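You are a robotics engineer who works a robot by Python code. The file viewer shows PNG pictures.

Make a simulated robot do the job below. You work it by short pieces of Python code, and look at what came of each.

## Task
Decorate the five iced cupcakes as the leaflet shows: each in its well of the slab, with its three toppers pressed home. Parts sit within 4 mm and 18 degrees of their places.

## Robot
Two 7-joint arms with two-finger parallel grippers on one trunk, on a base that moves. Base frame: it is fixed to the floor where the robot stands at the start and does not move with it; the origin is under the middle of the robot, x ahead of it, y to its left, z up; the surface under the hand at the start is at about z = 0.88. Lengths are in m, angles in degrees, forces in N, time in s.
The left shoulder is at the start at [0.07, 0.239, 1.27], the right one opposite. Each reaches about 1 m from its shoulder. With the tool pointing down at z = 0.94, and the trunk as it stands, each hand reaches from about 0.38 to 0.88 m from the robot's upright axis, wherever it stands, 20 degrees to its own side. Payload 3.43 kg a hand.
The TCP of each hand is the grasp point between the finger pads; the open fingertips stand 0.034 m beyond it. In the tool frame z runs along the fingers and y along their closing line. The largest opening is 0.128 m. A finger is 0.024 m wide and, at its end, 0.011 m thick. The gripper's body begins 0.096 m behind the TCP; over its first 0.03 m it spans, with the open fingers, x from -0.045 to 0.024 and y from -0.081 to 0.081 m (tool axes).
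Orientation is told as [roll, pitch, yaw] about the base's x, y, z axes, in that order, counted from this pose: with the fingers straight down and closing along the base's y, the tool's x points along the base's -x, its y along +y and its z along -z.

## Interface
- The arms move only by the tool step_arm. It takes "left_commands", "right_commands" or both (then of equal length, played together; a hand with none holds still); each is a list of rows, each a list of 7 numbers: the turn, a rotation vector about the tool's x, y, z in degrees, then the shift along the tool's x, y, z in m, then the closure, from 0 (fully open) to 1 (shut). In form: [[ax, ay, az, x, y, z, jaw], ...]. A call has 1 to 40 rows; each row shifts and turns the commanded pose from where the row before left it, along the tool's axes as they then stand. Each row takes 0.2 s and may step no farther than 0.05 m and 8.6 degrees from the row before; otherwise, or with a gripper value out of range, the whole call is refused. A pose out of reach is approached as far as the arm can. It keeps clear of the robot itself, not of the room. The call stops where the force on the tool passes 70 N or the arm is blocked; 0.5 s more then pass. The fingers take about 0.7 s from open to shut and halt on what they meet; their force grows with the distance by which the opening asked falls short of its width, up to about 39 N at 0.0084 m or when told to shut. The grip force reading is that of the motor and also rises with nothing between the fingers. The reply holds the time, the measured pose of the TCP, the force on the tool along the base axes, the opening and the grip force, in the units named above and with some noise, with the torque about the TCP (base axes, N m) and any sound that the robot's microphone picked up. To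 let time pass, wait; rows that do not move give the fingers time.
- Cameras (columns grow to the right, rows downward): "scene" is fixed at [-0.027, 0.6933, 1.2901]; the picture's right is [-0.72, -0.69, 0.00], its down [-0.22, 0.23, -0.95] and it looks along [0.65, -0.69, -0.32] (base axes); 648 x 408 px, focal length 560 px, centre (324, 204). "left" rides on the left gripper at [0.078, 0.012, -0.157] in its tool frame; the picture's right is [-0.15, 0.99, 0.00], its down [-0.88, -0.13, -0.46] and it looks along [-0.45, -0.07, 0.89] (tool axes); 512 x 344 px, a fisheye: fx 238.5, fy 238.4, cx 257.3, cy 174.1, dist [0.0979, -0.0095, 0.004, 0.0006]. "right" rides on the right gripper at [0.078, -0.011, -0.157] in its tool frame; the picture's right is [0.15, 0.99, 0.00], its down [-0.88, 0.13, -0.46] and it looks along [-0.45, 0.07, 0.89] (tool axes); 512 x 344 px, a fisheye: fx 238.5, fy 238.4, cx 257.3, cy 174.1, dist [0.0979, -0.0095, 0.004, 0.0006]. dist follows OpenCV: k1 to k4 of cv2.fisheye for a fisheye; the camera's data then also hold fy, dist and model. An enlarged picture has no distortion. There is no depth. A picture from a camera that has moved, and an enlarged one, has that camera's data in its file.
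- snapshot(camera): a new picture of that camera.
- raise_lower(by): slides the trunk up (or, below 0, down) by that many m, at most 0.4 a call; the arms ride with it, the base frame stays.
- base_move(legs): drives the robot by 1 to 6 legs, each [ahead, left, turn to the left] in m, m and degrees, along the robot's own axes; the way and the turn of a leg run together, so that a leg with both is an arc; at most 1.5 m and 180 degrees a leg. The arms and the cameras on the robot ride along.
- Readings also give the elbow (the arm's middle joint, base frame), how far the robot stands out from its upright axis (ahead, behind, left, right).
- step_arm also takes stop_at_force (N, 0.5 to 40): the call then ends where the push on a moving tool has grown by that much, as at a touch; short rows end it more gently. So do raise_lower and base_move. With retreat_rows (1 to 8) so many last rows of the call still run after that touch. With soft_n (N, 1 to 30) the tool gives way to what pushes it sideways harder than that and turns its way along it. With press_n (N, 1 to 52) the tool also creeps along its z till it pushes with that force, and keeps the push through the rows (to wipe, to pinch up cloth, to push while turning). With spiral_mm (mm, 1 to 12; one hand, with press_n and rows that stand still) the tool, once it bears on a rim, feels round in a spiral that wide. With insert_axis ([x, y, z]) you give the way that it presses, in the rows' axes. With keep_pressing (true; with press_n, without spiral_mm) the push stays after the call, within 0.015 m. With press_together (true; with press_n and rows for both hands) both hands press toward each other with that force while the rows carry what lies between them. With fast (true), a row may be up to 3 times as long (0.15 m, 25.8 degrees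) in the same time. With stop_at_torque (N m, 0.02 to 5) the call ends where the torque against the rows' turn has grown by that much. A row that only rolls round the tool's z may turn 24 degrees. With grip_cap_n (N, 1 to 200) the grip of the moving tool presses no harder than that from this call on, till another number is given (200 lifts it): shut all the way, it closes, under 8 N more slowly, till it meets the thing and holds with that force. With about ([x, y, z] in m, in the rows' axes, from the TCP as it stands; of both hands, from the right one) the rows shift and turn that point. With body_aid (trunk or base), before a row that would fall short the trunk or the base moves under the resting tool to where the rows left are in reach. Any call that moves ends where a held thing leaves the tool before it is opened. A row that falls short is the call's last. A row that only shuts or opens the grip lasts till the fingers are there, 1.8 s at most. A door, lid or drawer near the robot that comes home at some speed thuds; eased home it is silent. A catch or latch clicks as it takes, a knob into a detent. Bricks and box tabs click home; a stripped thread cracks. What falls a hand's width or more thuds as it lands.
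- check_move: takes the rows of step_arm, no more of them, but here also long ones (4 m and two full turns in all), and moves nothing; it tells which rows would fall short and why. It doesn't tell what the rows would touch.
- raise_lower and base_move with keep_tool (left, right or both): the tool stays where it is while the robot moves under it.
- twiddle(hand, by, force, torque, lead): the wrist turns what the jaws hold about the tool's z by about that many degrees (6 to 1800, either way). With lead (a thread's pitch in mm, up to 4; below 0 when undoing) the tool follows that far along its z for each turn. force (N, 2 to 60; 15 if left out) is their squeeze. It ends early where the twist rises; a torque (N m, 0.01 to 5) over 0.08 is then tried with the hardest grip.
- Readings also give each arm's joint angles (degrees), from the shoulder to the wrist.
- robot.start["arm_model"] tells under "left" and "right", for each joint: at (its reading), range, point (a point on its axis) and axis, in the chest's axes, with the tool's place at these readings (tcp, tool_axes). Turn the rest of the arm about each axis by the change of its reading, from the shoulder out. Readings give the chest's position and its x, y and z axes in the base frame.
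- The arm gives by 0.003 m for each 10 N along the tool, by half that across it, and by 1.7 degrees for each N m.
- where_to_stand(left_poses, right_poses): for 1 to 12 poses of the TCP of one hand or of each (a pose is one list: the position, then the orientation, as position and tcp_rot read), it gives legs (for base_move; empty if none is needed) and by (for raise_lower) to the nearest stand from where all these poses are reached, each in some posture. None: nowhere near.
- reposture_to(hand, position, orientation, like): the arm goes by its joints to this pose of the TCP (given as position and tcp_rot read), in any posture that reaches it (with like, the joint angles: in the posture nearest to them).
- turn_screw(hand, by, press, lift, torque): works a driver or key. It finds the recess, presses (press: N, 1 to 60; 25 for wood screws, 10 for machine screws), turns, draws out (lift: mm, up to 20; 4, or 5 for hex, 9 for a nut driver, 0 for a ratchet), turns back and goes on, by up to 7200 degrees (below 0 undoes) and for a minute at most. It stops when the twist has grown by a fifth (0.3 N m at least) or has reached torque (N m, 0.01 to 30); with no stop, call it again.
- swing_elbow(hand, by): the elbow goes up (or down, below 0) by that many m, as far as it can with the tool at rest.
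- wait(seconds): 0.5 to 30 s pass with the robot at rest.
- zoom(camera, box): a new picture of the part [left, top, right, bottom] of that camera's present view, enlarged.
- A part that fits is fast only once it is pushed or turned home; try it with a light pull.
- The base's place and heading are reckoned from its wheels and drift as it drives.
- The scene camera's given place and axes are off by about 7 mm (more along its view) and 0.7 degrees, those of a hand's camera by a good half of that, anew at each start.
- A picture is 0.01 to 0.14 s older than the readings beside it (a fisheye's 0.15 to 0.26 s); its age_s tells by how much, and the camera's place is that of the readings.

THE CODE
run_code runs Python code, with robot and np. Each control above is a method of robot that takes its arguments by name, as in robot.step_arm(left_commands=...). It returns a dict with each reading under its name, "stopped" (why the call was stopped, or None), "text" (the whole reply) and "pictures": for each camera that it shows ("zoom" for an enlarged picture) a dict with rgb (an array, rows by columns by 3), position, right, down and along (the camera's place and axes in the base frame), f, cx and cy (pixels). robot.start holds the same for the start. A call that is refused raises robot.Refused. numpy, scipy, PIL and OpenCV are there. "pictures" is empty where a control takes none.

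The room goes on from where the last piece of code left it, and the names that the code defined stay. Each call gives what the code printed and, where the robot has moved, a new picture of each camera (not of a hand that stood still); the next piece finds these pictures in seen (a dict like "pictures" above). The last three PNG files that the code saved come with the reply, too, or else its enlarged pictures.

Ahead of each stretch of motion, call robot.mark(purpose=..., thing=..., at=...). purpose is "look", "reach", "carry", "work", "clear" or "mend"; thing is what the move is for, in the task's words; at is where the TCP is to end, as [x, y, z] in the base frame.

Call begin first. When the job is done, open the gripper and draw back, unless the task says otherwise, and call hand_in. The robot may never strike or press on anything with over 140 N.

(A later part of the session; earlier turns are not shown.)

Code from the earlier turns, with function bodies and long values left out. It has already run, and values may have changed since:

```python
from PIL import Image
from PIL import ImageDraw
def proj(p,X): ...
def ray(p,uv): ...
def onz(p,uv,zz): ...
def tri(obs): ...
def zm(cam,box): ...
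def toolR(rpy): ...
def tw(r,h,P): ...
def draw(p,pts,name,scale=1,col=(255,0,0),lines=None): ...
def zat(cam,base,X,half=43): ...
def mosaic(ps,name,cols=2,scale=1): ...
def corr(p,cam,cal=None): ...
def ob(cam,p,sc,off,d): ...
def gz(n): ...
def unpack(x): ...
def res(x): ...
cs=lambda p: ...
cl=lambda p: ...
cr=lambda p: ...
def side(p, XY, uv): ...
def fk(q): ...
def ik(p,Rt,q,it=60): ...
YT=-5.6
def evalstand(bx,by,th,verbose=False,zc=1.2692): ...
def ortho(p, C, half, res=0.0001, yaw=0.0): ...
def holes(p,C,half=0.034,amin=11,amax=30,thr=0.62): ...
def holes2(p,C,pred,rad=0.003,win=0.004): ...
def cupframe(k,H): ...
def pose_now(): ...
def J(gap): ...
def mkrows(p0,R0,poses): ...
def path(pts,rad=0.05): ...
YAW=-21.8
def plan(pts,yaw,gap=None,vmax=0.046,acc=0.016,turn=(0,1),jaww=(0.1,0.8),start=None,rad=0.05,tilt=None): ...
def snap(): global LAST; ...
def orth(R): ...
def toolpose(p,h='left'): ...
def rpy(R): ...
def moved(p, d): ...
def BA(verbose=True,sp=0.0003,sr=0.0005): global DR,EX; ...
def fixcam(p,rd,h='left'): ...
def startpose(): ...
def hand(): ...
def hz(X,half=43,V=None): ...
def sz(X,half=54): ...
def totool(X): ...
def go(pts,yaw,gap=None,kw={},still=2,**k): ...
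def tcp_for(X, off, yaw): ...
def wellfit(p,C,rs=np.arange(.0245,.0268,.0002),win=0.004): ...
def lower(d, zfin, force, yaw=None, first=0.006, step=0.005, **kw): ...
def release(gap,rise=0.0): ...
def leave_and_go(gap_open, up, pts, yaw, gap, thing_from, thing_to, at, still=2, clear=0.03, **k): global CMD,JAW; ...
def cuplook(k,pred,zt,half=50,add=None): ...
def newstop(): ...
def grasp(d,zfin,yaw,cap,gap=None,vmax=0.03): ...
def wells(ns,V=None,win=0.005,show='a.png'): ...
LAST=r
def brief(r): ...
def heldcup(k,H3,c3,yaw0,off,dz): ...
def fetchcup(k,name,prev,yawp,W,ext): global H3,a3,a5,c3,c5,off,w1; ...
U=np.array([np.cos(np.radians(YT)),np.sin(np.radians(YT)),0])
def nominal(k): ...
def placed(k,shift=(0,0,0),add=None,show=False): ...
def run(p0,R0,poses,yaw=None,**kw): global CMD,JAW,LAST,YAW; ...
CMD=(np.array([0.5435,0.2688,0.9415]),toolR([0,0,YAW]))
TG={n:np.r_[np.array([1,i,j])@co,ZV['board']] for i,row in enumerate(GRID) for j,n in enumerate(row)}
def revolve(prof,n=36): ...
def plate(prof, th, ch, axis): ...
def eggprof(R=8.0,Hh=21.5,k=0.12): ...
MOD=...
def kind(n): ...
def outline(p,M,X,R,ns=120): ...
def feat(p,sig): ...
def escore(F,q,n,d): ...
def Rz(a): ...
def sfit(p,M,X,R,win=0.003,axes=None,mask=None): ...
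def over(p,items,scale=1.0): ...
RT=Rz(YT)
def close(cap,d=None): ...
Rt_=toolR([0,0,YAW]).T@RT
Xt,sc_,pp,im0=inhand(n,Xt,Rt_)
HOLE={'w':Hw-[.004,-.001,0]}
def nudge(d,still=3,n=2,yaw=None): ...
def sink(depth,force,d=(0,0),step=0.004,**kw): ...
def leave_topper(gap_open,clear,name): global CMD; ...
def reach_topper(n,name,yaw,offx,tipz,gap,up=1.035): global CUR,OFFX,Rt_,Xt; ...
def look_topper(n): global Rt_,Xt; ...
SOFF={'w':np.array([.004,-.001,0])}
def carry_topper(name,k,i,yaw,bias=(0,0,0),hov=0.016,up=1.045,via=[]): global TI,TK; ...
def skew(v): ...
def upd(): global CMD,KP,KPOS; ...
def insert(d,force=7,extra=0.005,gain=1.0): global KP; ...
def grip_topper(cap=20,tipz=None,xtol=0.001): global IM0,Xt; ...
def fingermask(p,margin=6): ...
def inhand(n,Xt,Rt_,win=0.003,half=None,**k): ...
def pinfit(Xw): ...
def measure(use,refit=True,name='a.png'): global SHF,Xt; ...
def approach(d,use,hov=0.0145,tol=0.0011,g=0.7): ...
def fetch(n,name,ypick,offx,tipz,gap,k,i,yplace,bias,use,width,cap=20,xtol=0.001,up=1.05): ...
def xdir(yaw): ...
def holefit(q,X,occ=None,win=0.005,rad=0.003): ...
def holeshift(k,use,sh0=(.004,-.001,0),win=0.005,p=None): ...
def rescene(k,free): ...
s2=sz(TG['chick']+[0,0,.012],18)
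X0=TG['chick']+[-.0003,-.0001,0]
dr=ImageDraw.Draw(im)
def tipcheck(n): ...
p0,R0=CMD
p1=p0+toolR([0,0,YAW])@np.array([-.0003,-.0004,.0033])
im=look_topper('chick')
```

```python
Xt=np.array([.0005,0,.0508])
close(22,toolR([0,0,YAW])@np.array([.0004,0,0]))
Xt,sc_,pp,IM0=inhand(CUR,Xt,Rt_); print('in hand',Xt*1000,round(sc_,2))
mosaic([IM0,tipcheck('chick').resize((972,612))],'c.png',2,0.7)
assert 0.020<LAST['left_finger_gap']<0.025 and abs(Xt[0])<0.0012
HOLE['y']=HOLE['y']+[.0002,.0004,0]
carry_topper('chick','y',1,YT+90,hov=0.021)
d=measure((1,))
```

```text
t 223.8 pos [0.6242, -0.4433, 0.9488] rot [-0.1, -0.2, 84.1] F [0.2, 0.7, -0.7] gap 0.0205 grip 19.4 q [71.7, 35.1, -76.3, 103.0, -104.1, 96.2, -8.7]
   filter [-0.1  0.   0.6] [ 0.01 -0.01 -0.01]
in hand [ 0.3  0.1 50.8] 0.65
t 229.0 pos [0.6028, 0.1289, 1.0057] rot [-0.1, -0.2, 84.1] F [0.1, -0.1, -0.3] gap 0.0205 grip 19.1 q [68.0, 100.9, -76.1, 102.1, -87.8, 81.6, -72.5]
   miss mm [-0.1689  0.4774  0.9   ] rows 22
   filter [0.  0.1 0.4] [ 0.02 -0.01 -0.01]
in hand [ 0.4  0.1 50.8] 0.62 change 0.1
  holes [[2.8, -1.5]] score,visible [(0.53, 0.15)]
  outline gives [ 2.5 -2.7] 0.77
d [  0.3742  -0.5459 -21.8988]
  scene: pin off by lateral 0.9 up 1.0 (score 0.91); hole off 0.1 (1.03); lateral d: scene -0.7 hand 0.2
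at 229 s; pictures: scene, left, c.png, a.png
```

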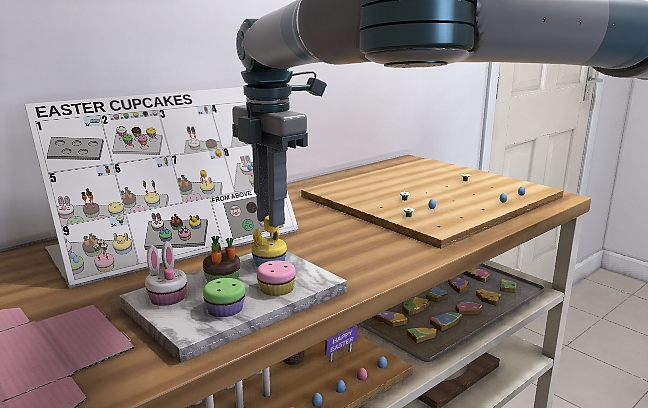

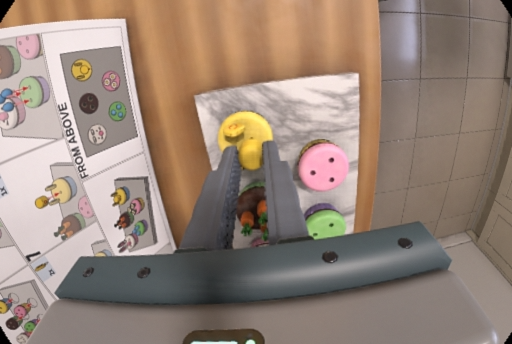

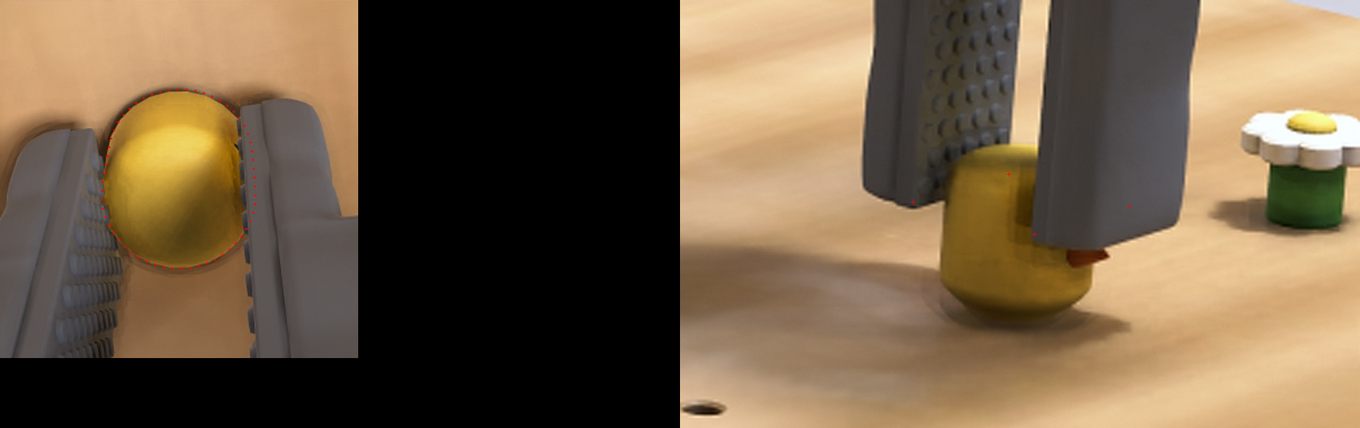

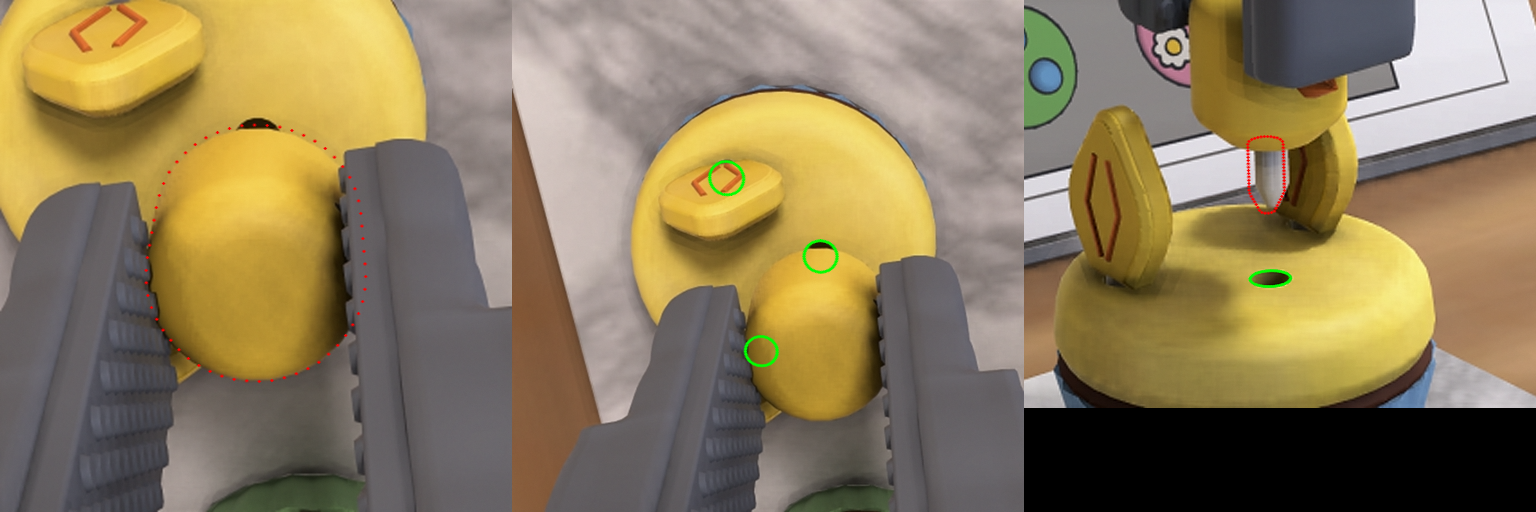

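```python
def refshift(k):
    pred=HOLE[k]+SHF; p=hz(pred.mean(0),50); hs=[holefit(cl(p),X,win=0.004) for X in pred]
    return np.mean([h[0] for h in hs],0)-HOLE[k].mean(0),[round(h[1],2) for h in hs]
ref0,_=refshift('p'); S_0=SHF.copy(); print(ref0*1000,_)
nudge([.0003,0,-.008],still=3)
ref1,_=refshift('p'); SHF=S_0+(ref1-ref0)*[1,1,0]; Xw=tw(LAST,'left',Xt); d=HOLE['y'][1]+SHF-Xw; print(ref1*1000,_,'d',d*1000)
el,ez,sc_,lat,s_,Xp=pinfit(Xw-SHF); print(el,ez,d@lat)
ring=revolve([(3,0),(3,0.01)],24)
mosaic([hz(Xw+[0,0,.01],36),over(cs(s_),[(MOD['pin'],Xw-SHF,np.eye(3)),(ring,HOLE['y'][1],np.eye(3),(0,255,0))],1.4)],'a.png',2)
```

```text
[ 3.     -1.1333  0.    ] [0.76, 0.79, 0.73]
t 230.0 pos [0.6028, 0.1283, 0.997] rot [-0.1, -0.1, 84.1] F [-0.1, -0.4, -0.3] gap 0.0205 grip 18.9 q [67.4, 100.7, -76.9, 102.0, -88.0, 80.3, -72.4]
[ 3.2333 -1.      0.    ] [0.77, 0.79, 0.73] d [  0.6167   0.2757 -13.1993]
0.0007000000000000147 0.0019000000000000128 -0.0006152438776302309
at 230 s; pictures: scene, left, a.png
```

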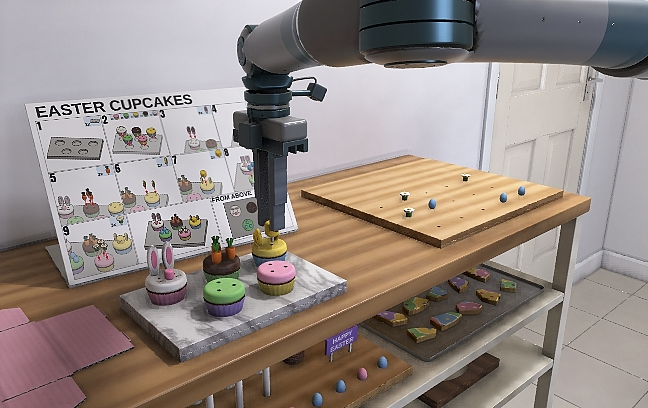

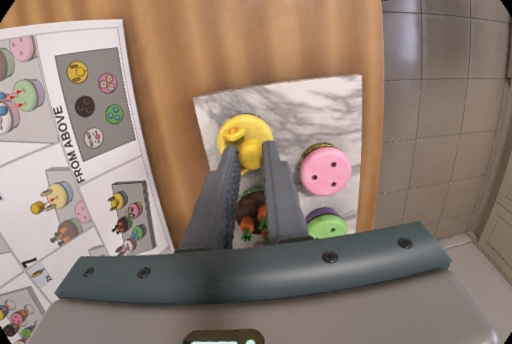

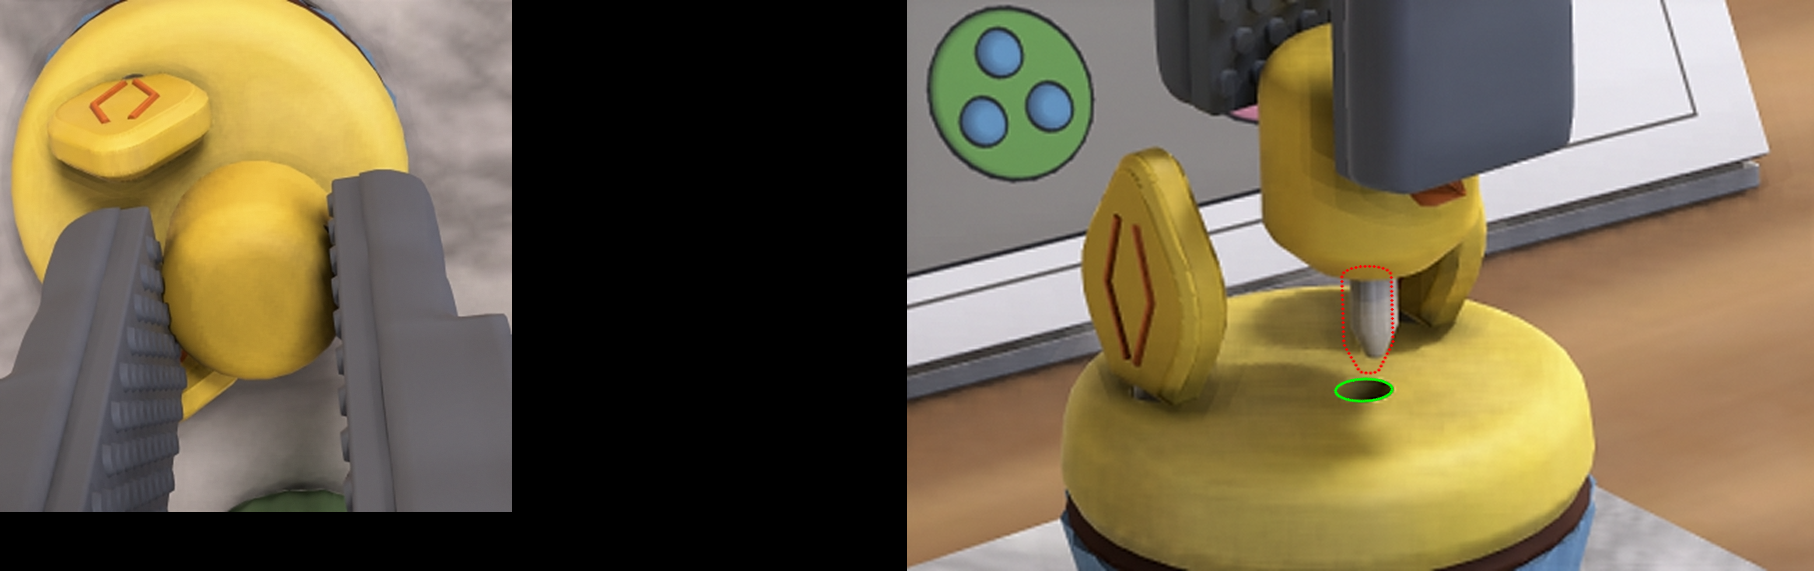

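```python
r=insert(np.array([.0006,.0010,-.0150]),gain=0.8,extra=0.005)
```

```text
t 232.0 pos [0.6032, 0.1287, 0.9818] rot [-0.1, -0.1, 84.1] F [-0.1, 0.0, 1.2] gap 0.0205 grip 18.9 q [66.2, 100.3, -78.1, 101.4, -88.3, 77.8, -72.7]
   >> heard: snap
   >> stopped in row 7 (left hand): the force on the tool changed by as much as was asked; the commanded pose now lies on the row's line, as far along as the tool got
sank 15.2 expected 15.0
at 232 s; pictures: scene, left, a.png
```

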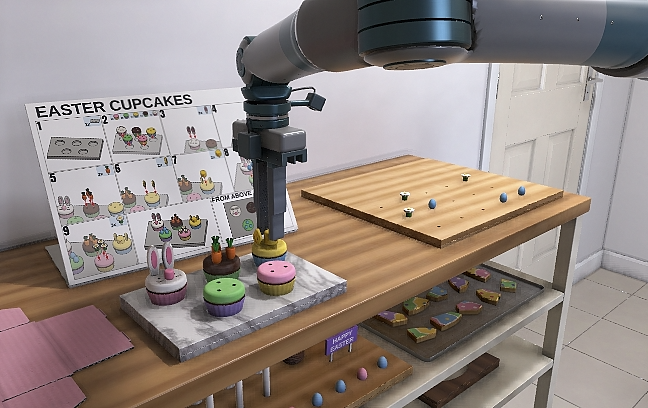

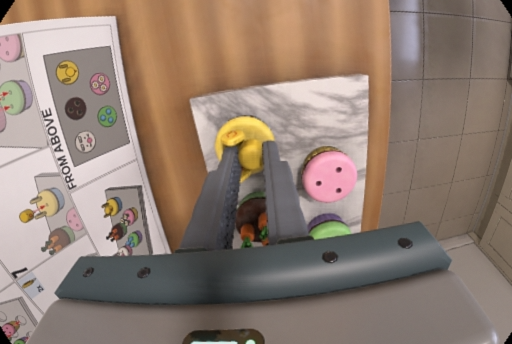

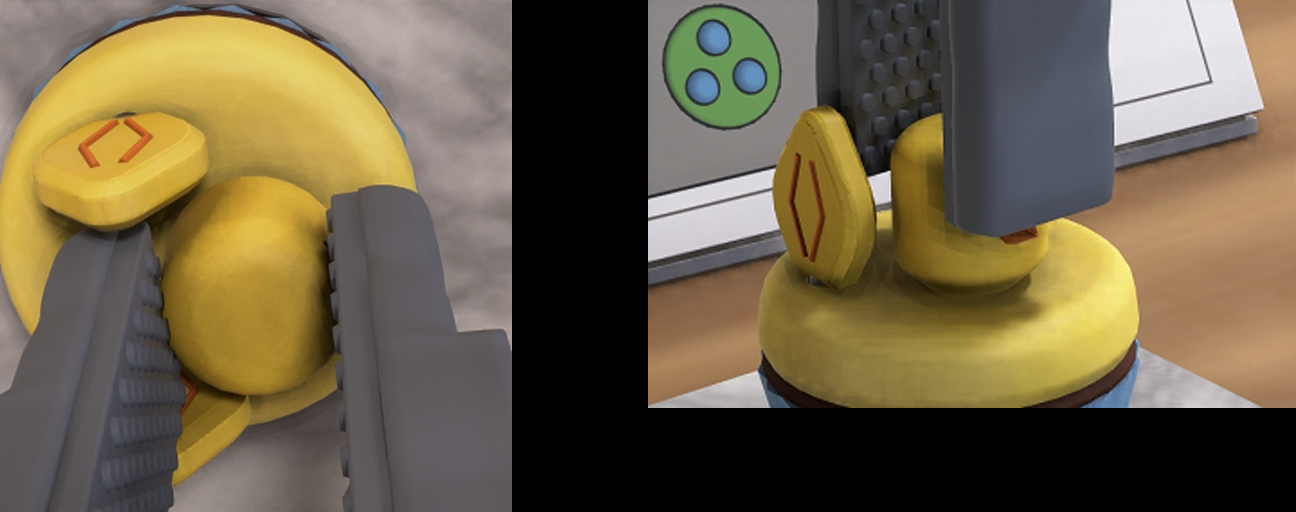

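```python
leave_topper(0.030,0.026,'chick')
SOFF['g']=np.array([.0028,-.0015,0]); SOFF['p']=np.array([.0025,-.0013,0])
d=fetch('e1','egg',YT+90,0.0,0.004,0.033,'g',0,YT+90,np.zeros(3),(1,2),0.0145,xtol=0.003,up=1.04)
Image.fromarray(sz(HOLE['y'].mean(0)+[0,0,.005],30)['rgb']).save('b.png')
```

```text
t 233.5 pos [0.6021, 0.1301, 1.0066] rot [0.0, -0.1, 84.1] F [0.6, -0.1, 0.3] gap 0.0303 grip 0.0 q [67.0, 101.0, -75.1, 101.8, -87.5, 81.6, -72.8]
t 237.8 pos [0.5604, -0.2864, 0.939] rot [0.0, -0.1, 84.3] F [0.5, 0.6, -0.5] gap 0.0325 grip 0.0 q [66.0, 57.5, -74.6, 125.3, -103.4, 93.1, -8.2]
   miss mm [-3.7189  0.0467  1.7379] rows 18
   filter [-0.8  0.   1.1] [ 0.    0.   -0.01]
e1 off grid [ 1.1 -0.2  0. ] in tool [ 0.2673 -3.5558 41.7375] score 0.79
t 239.6 pos [0.5657, -0.2856, 0.9361] rot [-0.2, 0.0, 84.1] F [1.2, 0.6, 2.0] gap 0.0145 grip 18.2 q [64.9, 57.4, -75.0, 124.3, -104.9, 92.1, -9.1]
   filter [-0.3  0.2  0.6] [-0.   -0.01 -0.02]
in hand [ 0.9673  0.1    38.419 ] 0.86
t 244.5 pos [0.5564, 0.2701, 0.9895] rot [-0.1, 0.1, 84.1] F [-0.3, -0.8, 0.6] gap 0.0145 grip 18.2 q [66.2, 108.6, -82.9, 88.0, -81.7, 74.6, -95.2]
   miss mm [-1.1508  1.7222  0.081 ] rows 22
   filter [-0.2  0.4  0. ] [-0.   -0.01 -0.01]
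in hand [ 1.1673  0.1    38.419 ] 0.79 change 0.2
  holes [[1.5, 1.1], [1.5, 1.1]] score,visible [(0.83, 0.5), (0.97, 1.0)]
  outline gives [1.2 0. ] 0.54
d [ -0.1835   1.1493 -18.083 ]
  scene: pin off by lateral 0.5 up 1.0 (score 0.65); hole off -0.1 (1.18); lateral d: scene -1.4 hand -0.8
at 245 s; pictures: scene, left, c.png, a.png, b.png
```

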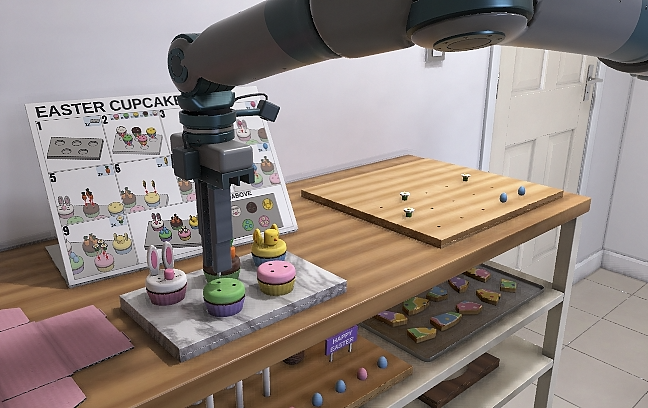

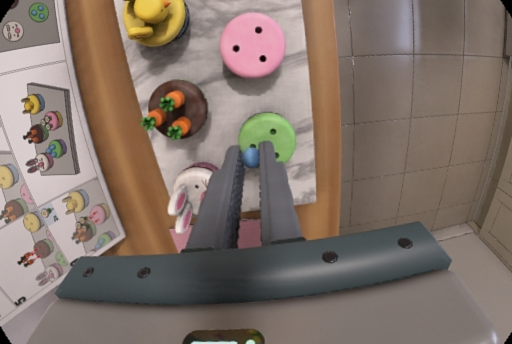

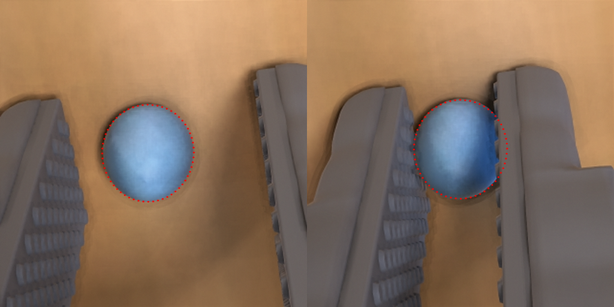

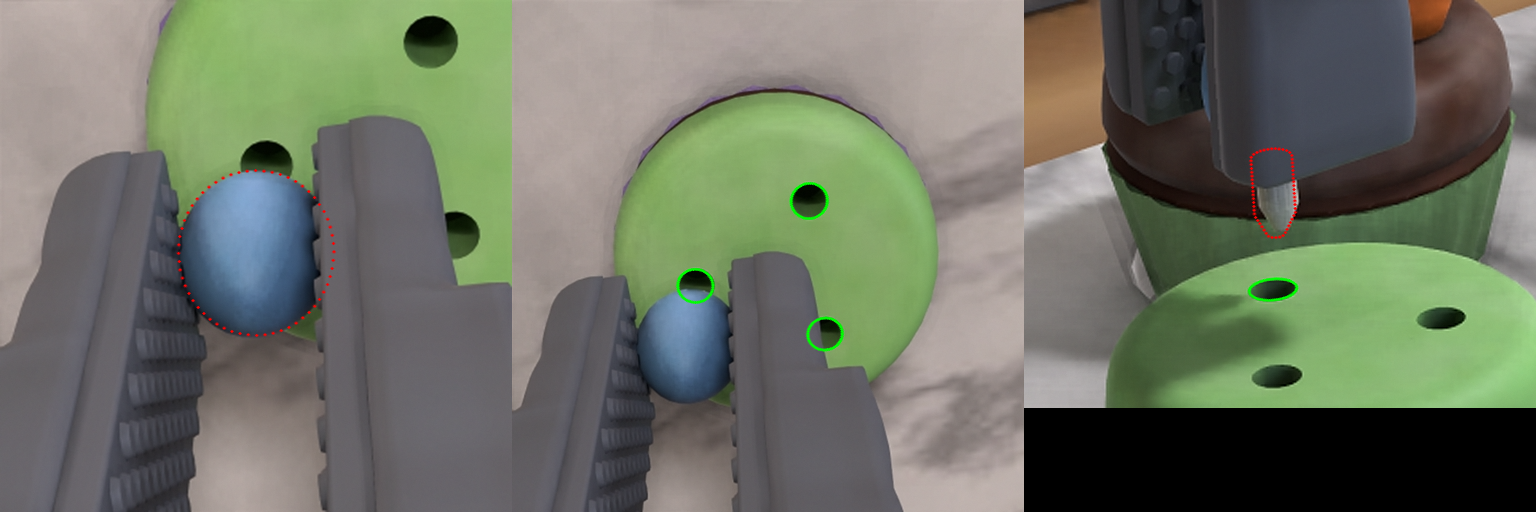

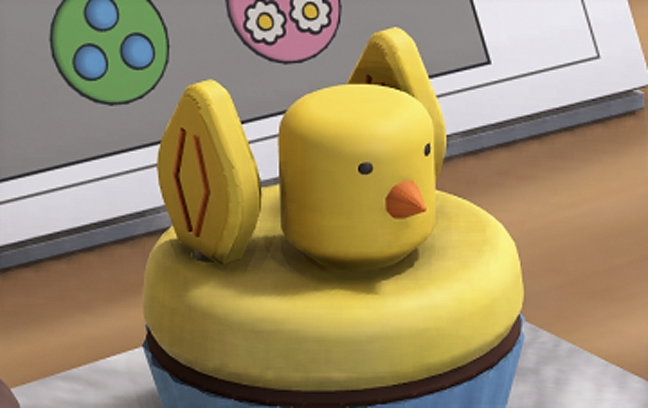

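```python
_measure=measure
def measure(use,refit=True,name='a.png'):
    d=_measure(use,refit,name)
    Xw=tw(LAST,'left',Xt); el,ez,sc_,lat,s_,Xp=pinfit(Xw-SHF)
    ez=float(np.clip(ez,0,0.002)); d=d-xdir(YAW)*[1,1,0]*0.37*ez-[0,0,ez]
    print('  corrected d',d*1000); return d
d=d-xdir(YAW)*[1,1,0]*0.00037-[0,0,.001]
d=approach(d,(1,2),g=1.0,hov=0.0145)
if np.hypot(d[0],d[1])<0.0014: r=insert(d,gain=0.7,extra=0.0055)
```

```text
t 245.6 pos [0.5586, 0.2689, 0.9853] rot [-0.1, 0.1, 84.1] F [-0.6, 0.0, -0.6] gap 0.0145 grip 18.7 q [66.0, 108.3, -83.5, 87.6, -81.6, 73.9, -95.4]
  holes [[2.6, -1.2], [2.7, -1.2]] score,visible [(0.87, 0.61), (0.96, 1.0)]
  outline gives [ 2.4 -2.3] 0.51
d [ -1.2069   0.0493 -13.883 ]
  scene: pin off by lateral 0.6 up 0.5 (score 0.51); hole off 0.0 (1.08); lateral d: scene 0.1 hand 0.7
  corrected d [ -1.1888   0.2334 -14.383 ]
t 247.8 pos [0.5569, 0.2699, 0.9694] rot [-0.2, 0.2, 84.2] F [0.5, -0.5, 0.4] gap 0.0145 grip 18.7 q [65.4, 108.1, -85.4, 87.6, -81.2, 71.2, -95.7]
   >> heard: snap
   >> stopped in row 7 (left hand): the force on the tool changed by as much as was asked; the commanded pose now lies on the row's line, as far along as the tool got
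sank 15.9 expected 14.4
at 248 s; pictures: scene, left, b.png, a.png
```

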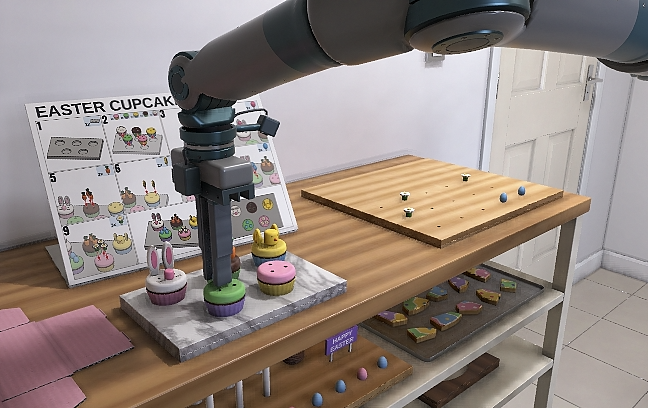

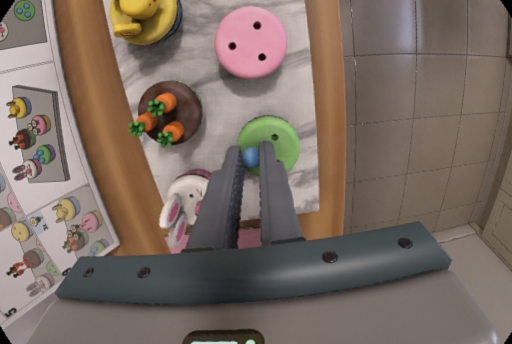

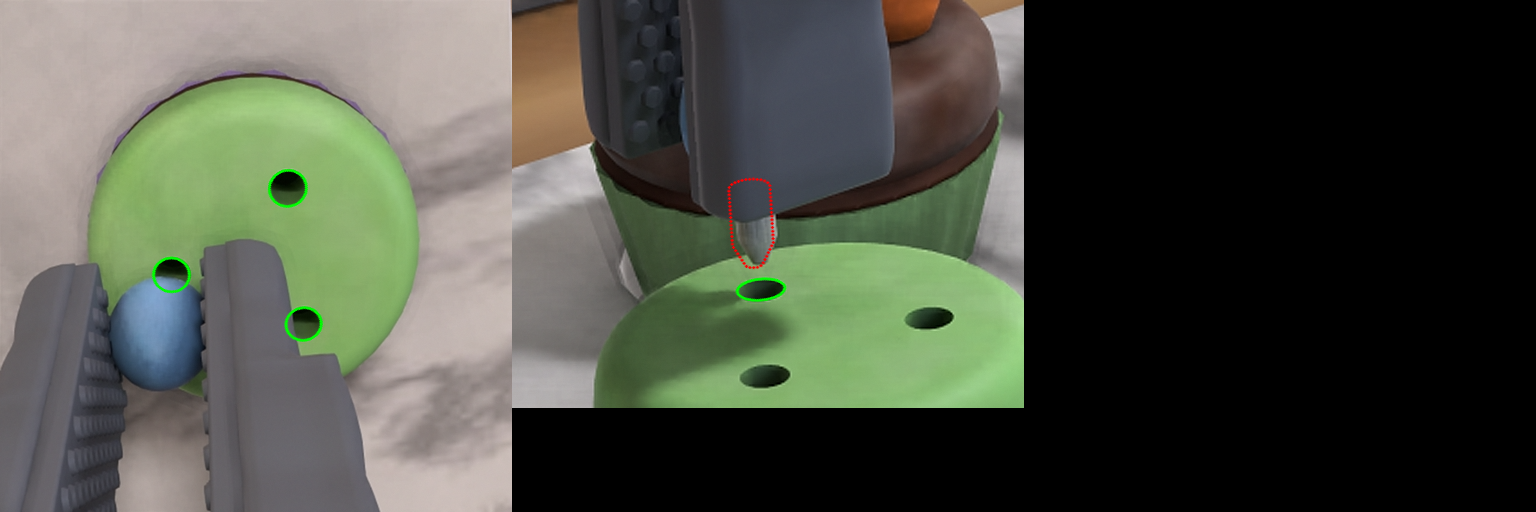

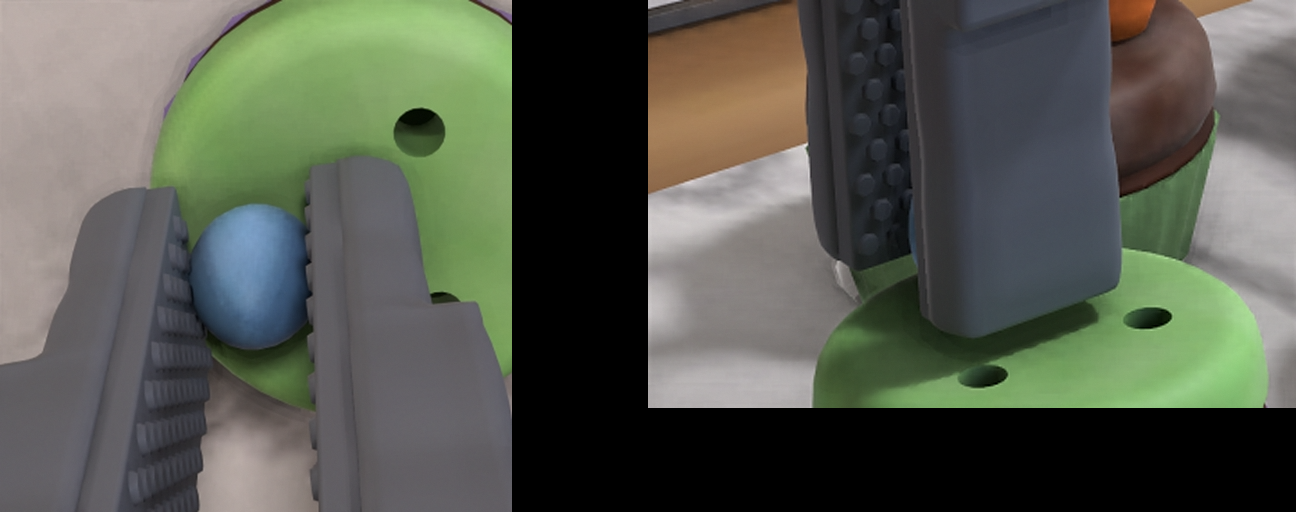

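```python
leave_topper(0.024,0.032,'egg')
d=fetch('e2','egg',YT+90,0.003,0.004,0.033,'g',1,YT+130,-.001*xdir(YT+130),(1,2),0.0145,xtol=0.0015,up=1.04)
```

```text
t 249.4 pos [0.5568, 0.2696, 1.0026] rot [-0.2, 0.1, 84.2] F [-0.3, 0.1, -0.1] gap 0.0244 grip 0.0 q [65.1, 109.3, -80.9, 88.3, -81.2, 75.5, -95.4]
t 255.0 pos [0.4775, -0.4277, 0.9373] rot [0.0, 0.0, 84.3] F [0.3, -0.1, 0.0] gap 0.0336 grip 0.0 q [72.2, 36.1, -84.1, 127.5, -104.4, 94.9, 16.1]
   miss mm [ 2.6193 -2.4929  0.0379] rows 24
   filter [ 0.6 -0.5  0. ] [-0.   -0.    0.01]
e2 off grid [1.2 0.3 0. ] in tool [ 0.7895  2.9482 40.0379] score 0.77
t 257.0 pos [0.4743, -0.4251, 0.9361] rot [-0.1, 0.0, 84.3] F [-0.1, 0.9, 2.5] gap 0.0145 grip 17.4 q [71.9, 36.3, -84.2, 128.3, -104.8, 95.0, 16.8]
   filter [ 0.3 -0.4  0.4] [-0.   -0.01  0.  ]
in hand [ 4.8    0.1   38.419] 0.86
t 263.0 pos [0.5364, 0.2859, 0.9897] rot [0.1, 0.0, 124.3] F [0.3, 0.8, -0.1] gap 0.0145 grip 17.7 q [73.9, 110.8, -88.9, 88.0, -83.7, 76.3, -57.2]
   miss mm [ 1.6725 -0.4799  0.281 ] rows 26
   filter [ 0.5 -0.1  0.1] [ 0.    0.01 -0.01]
in hand [ 5.     0.1   38.419] 0.89 change 0.2
  holes [[1.4, -0.9], [1.2, -0.9]] score,visible [(0.96, 0.42), (0.99, 1.0)]
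  outline gives [ 1.7 -1.8] 0.47
d [ -2.7296   0.4624 -18.2813]
  scene: pin off by lateral -0.4 up -0.4 (score 0.71); hole off 0.5 (0.97); lateral d: scene 2.1 hand 1.2
  corrected d [ -2.7296   0.4624 -18.2813]
at 263 s; pictures: scene, left, c.png, a.png
```

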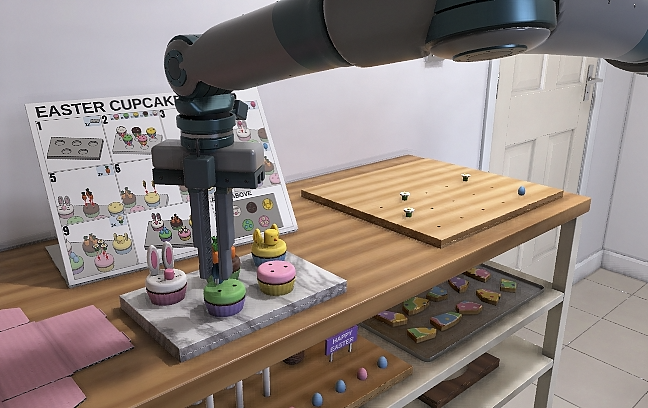

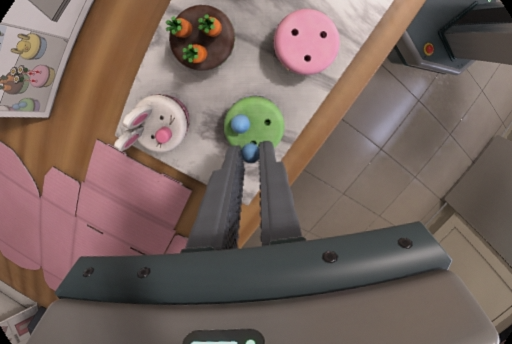

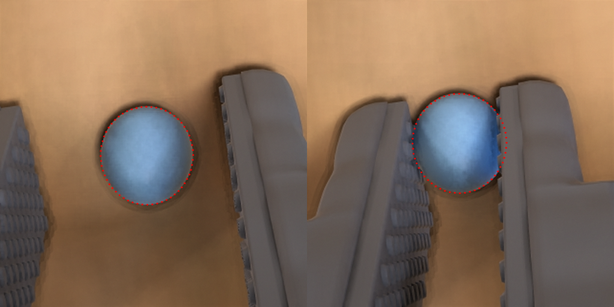

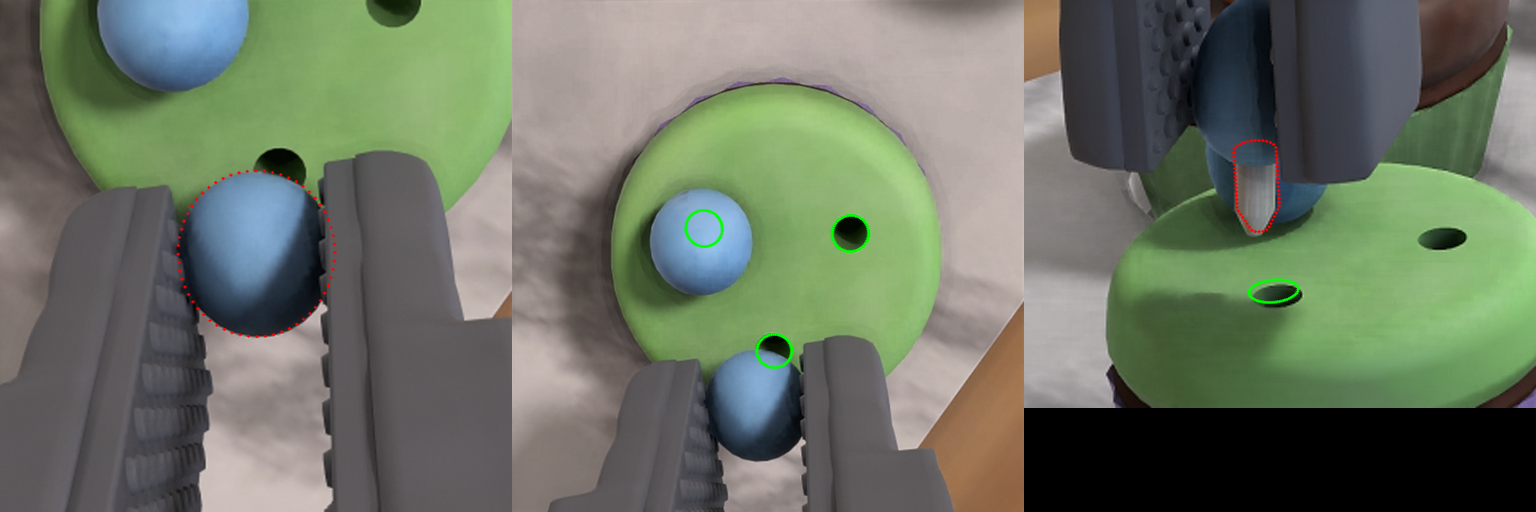

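```python
D=rescene('g',(1,2)); HOLE['g']=HOLE['g']+D.mean(0)*[1,1,0]
def measure(use,refit=True,name='a.png',blend=0.6):
    d=_measure(use,refit,name)
    Xw=tw(LAST,'left',Xt); el,ez,sc_,lat,s_,Xp=pinfit(Xw-SHF); Hs,hs_,_=holefit(cs(s_),HOLE[TK][TI],win=0.003)
    ez=float(np.clip(ez,0,0.002)); d=d-xdir(YAW)*[1,1,0]*0.37*ez-[0,0,ez]
    e=(Hs-Xp)@lat-d@lat
    if hs_>0.6 and abs(e)<0.0015: d=d+lat*e*blend
    print('  corrected d',d*1000,'scene-hand',round(e*1000,1)); return d
d=measure((1,2),refit=False,name='c.png')
d=approach(d,(1,2),g=0.8,hov=0.0145)
if np.hypot(d[0],d[1])<0.0014: r=insert(d,gain=0.7,extra=0.0055)
```

```text
scene holes g [[-1.5, 0.5], [-1.6, 0.6]] [0.76, 0.91]
  holes [[3.0, -1.5], [2.8, -1.5]] score,visible [(0.83, 0.47), (0.92, 1.0)]
  outline gives [ 3.3 -2.4] 0.46
d [ -2.6769   0.4124 -18.2813]
  scene: pin off by lateral -0.8 up 0.5 (score 0.72); hole off 0.0 (0.97); lateral d: scene 2.0 hand 1.2
  corrected d [ -3.1102   0.1029 -18.7813] scene-hand 0.9
t 264.0 pos [0.5331, 0.2862, 0.9862] rot [0.1, 0.0, 124.3] F [0.0, -0.2, 0.3] gap 0.0145 grip 17.3 q [73.8, 111.1, -89.7, 88.3, -83.5, 75.4, -57.4]
  holes [[3.4, -0.8], [3.2, -0.8]] score,visible [(0.79, 0.47), (0.91, 1.0)]
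  outline gives [ 3.6 -1.8] 0.46
d [  1.0211   0.8124 -14.7813]
  scene: pin off by lateral -1.4 up -0.5 (score 0.56); hole off 0.0 (0.89); lateral d: scene 0.2 hand -1.3
  corrected d [  0.5032   0.0901 -14.7813] scene-hand 1.5
t 266.1 pos [0.5341, 0.2863, 0.9714] rot [0.2, -0.1, 124.3] F [-1.1, 1.2, 1.7] gap 0.0145 grip 17.2 q [73.1, 110.4, -91.4, 87.9, -83.3, 73.1, -57.4]
   >> heard: snap
   >> stopped in row 7 (left hand): the force on the tool changed by as much as was asked; the commanded pose now lies on the row's line, as far along as the tool got
sank 14.8 expected 14.8
at 266 s; pictures: scene, left, c.png, b.png, a.png
```

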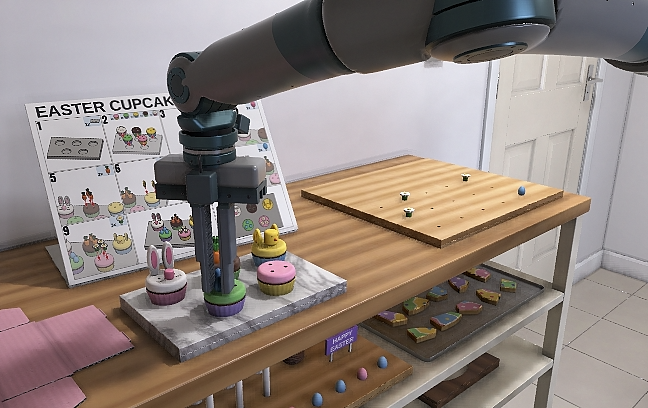

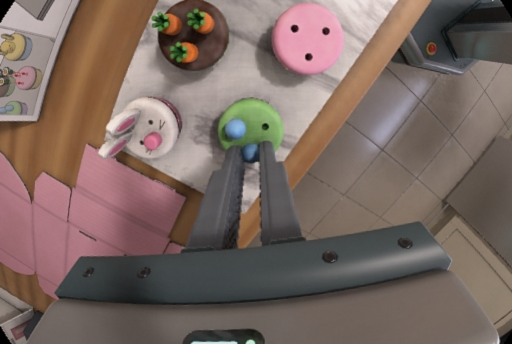

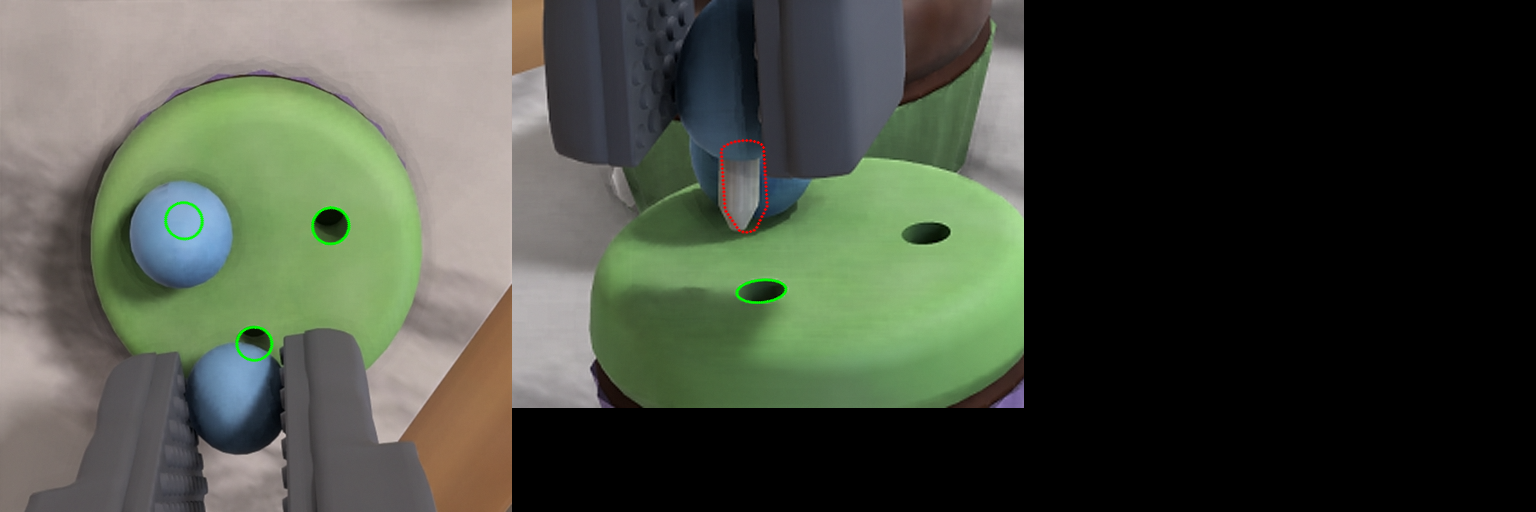

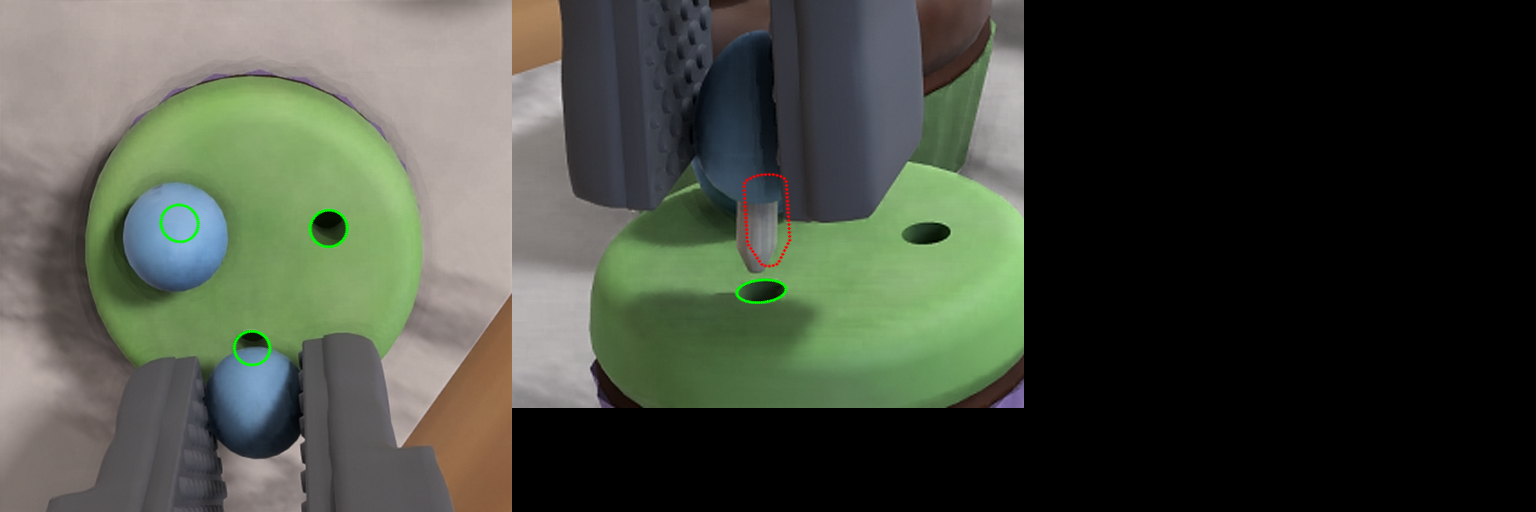

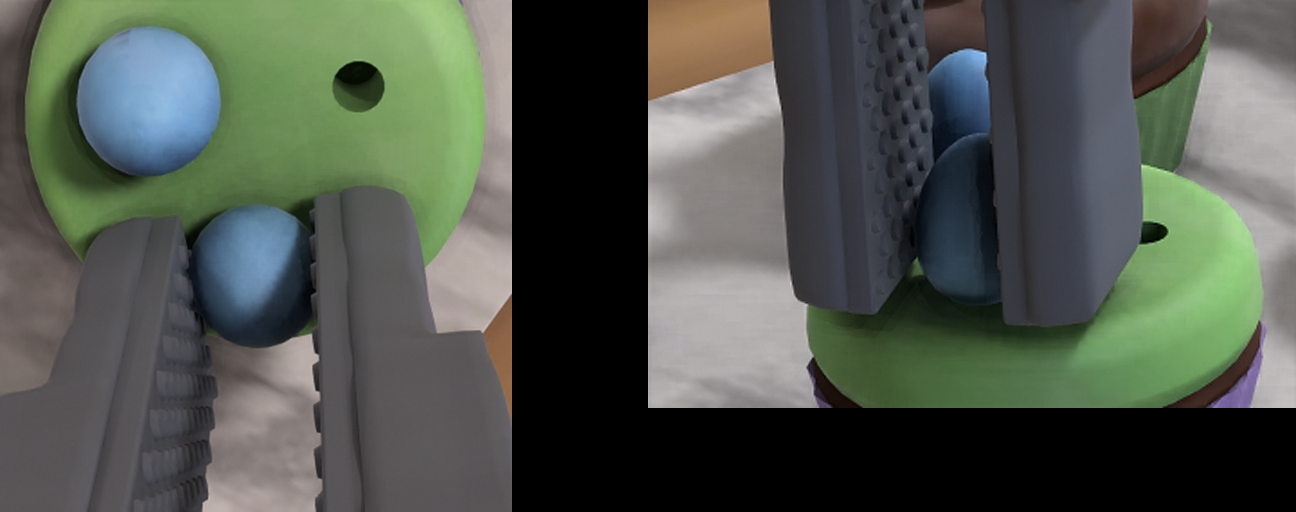

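```python
def fetch(n,name,ypick,offx,tipz,gap,k,i,yplace,bias,use,width,cap=20,xtol=0.001,up=1.04,hov=0.018):
    im=reach_topper(n,name,ypick,offx,tipz+0.002,gap,up=up)
    Image.fromarray(im).save('c.png')
    D=rescene(k,use); HOLE[k]=HOLE[k]+D.mean(0)*[1,1,0]
    assert abs(Xt[1])<0.005 and abs(Xt[0]-offx)<0.006
    grip_topper(cap,tipz=tipz,xtol=xtol)
    mosaic([im,IM0],'c.png',2,0.6)
    assert abs(LAST['left_finger_gap']-width)<0.0022,LAST['left_finger_gap']
    assert abs(Xt[0]-offx)<0.0028
    carry_topper(name,k,i,yplace,bias=bias,hov=hov)
    return measure(use)
leave_topper(0.024,0.032,'egg')
d=fetch('e3','egg',YT+60,-.004,0.004,0.033,'g',2,YT+60,.001*xdir(YT+60),(2,),0.0145,cap=24)
```

```text
t 268.4 pos [0.5324, 0.2868, 1.0023] rot [0.1, -0.1, 124.3] F [1.0, -1.0, 0.3] gap 0.0235 grip 0.0 q [72.4, 111.5, -86.3, 88.6, -83.2, 77.6, -57.3]
t 274.5 pos [0.4655, -0.5047, 0.9388] rot [0.3, -0.2, 54.4] F [-1.3, -0.4, -0.3] gap 0.0327 grip 0.0 q [74.9, 24.9, -87.7, 119.4, -104.0, 93.3, -9.8]
   miss mm [0.5937 1.3909 1.5379] rows 26
   filter [0.1 0.3 1. ] [0.01 0.01 0.  ]
e3 off grid [2.  0.8 0. ] in tool [-3.1925 -0.8226 41.5456] score 0.74
  scene holes g [[0.2, -0.2]] [0.91]
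t 276.3 pos [0.4651, -0.5055, 0.9353] rot [0.1, 0.2, 54.4] F [-0.6, -0.6, 0.6] gap 0.0146 grip 21.0 q [74.4, 25.1, -87.8, 119.2, -104.5, 92.7, -10.3]
   filter [-0.1  0.2  0.3] [-0.01  0.01 -0.  ]
in hand [-3.3925  0.1    38.019 ] 0.84
t 282.5 pos [0.5346, 0.2509, 0.9864] rot [0.0, 0.2, 54.3] F [-0.2, -0.2, 0.0] gap 0.0146 grip 21.1 q [75.7, 111.3, -89.4, 94.2, -85.5, 76.9, -121.5]
   miss mm [ 3.0361 -3.5721 -2.619 ] rows 27
   filter [ 0.8 -0.7 -1.2] [-0.03  0.01 -0.02]
in hand [-3.3925  0.1    38.019 ] 0.67 change -0.0
  holes [[3.1, -3.6]] score,visible [(0.76, 0.32)]
  outline gives [ 1.9 -4.7] 0.57
d [ -2.0814   2.3963 -15.3694]
  scene: pin off by lateral 0.9 up 2.0 (score 0.42); hole off 0.1 (1.07); lateral d: scene -1.5 hand -0.6
  corrected d [ -1.6144   3.0456 -17.3694] scene-hand -0.1
at 282 s; pictures: scene, left, c.png, a.png
```

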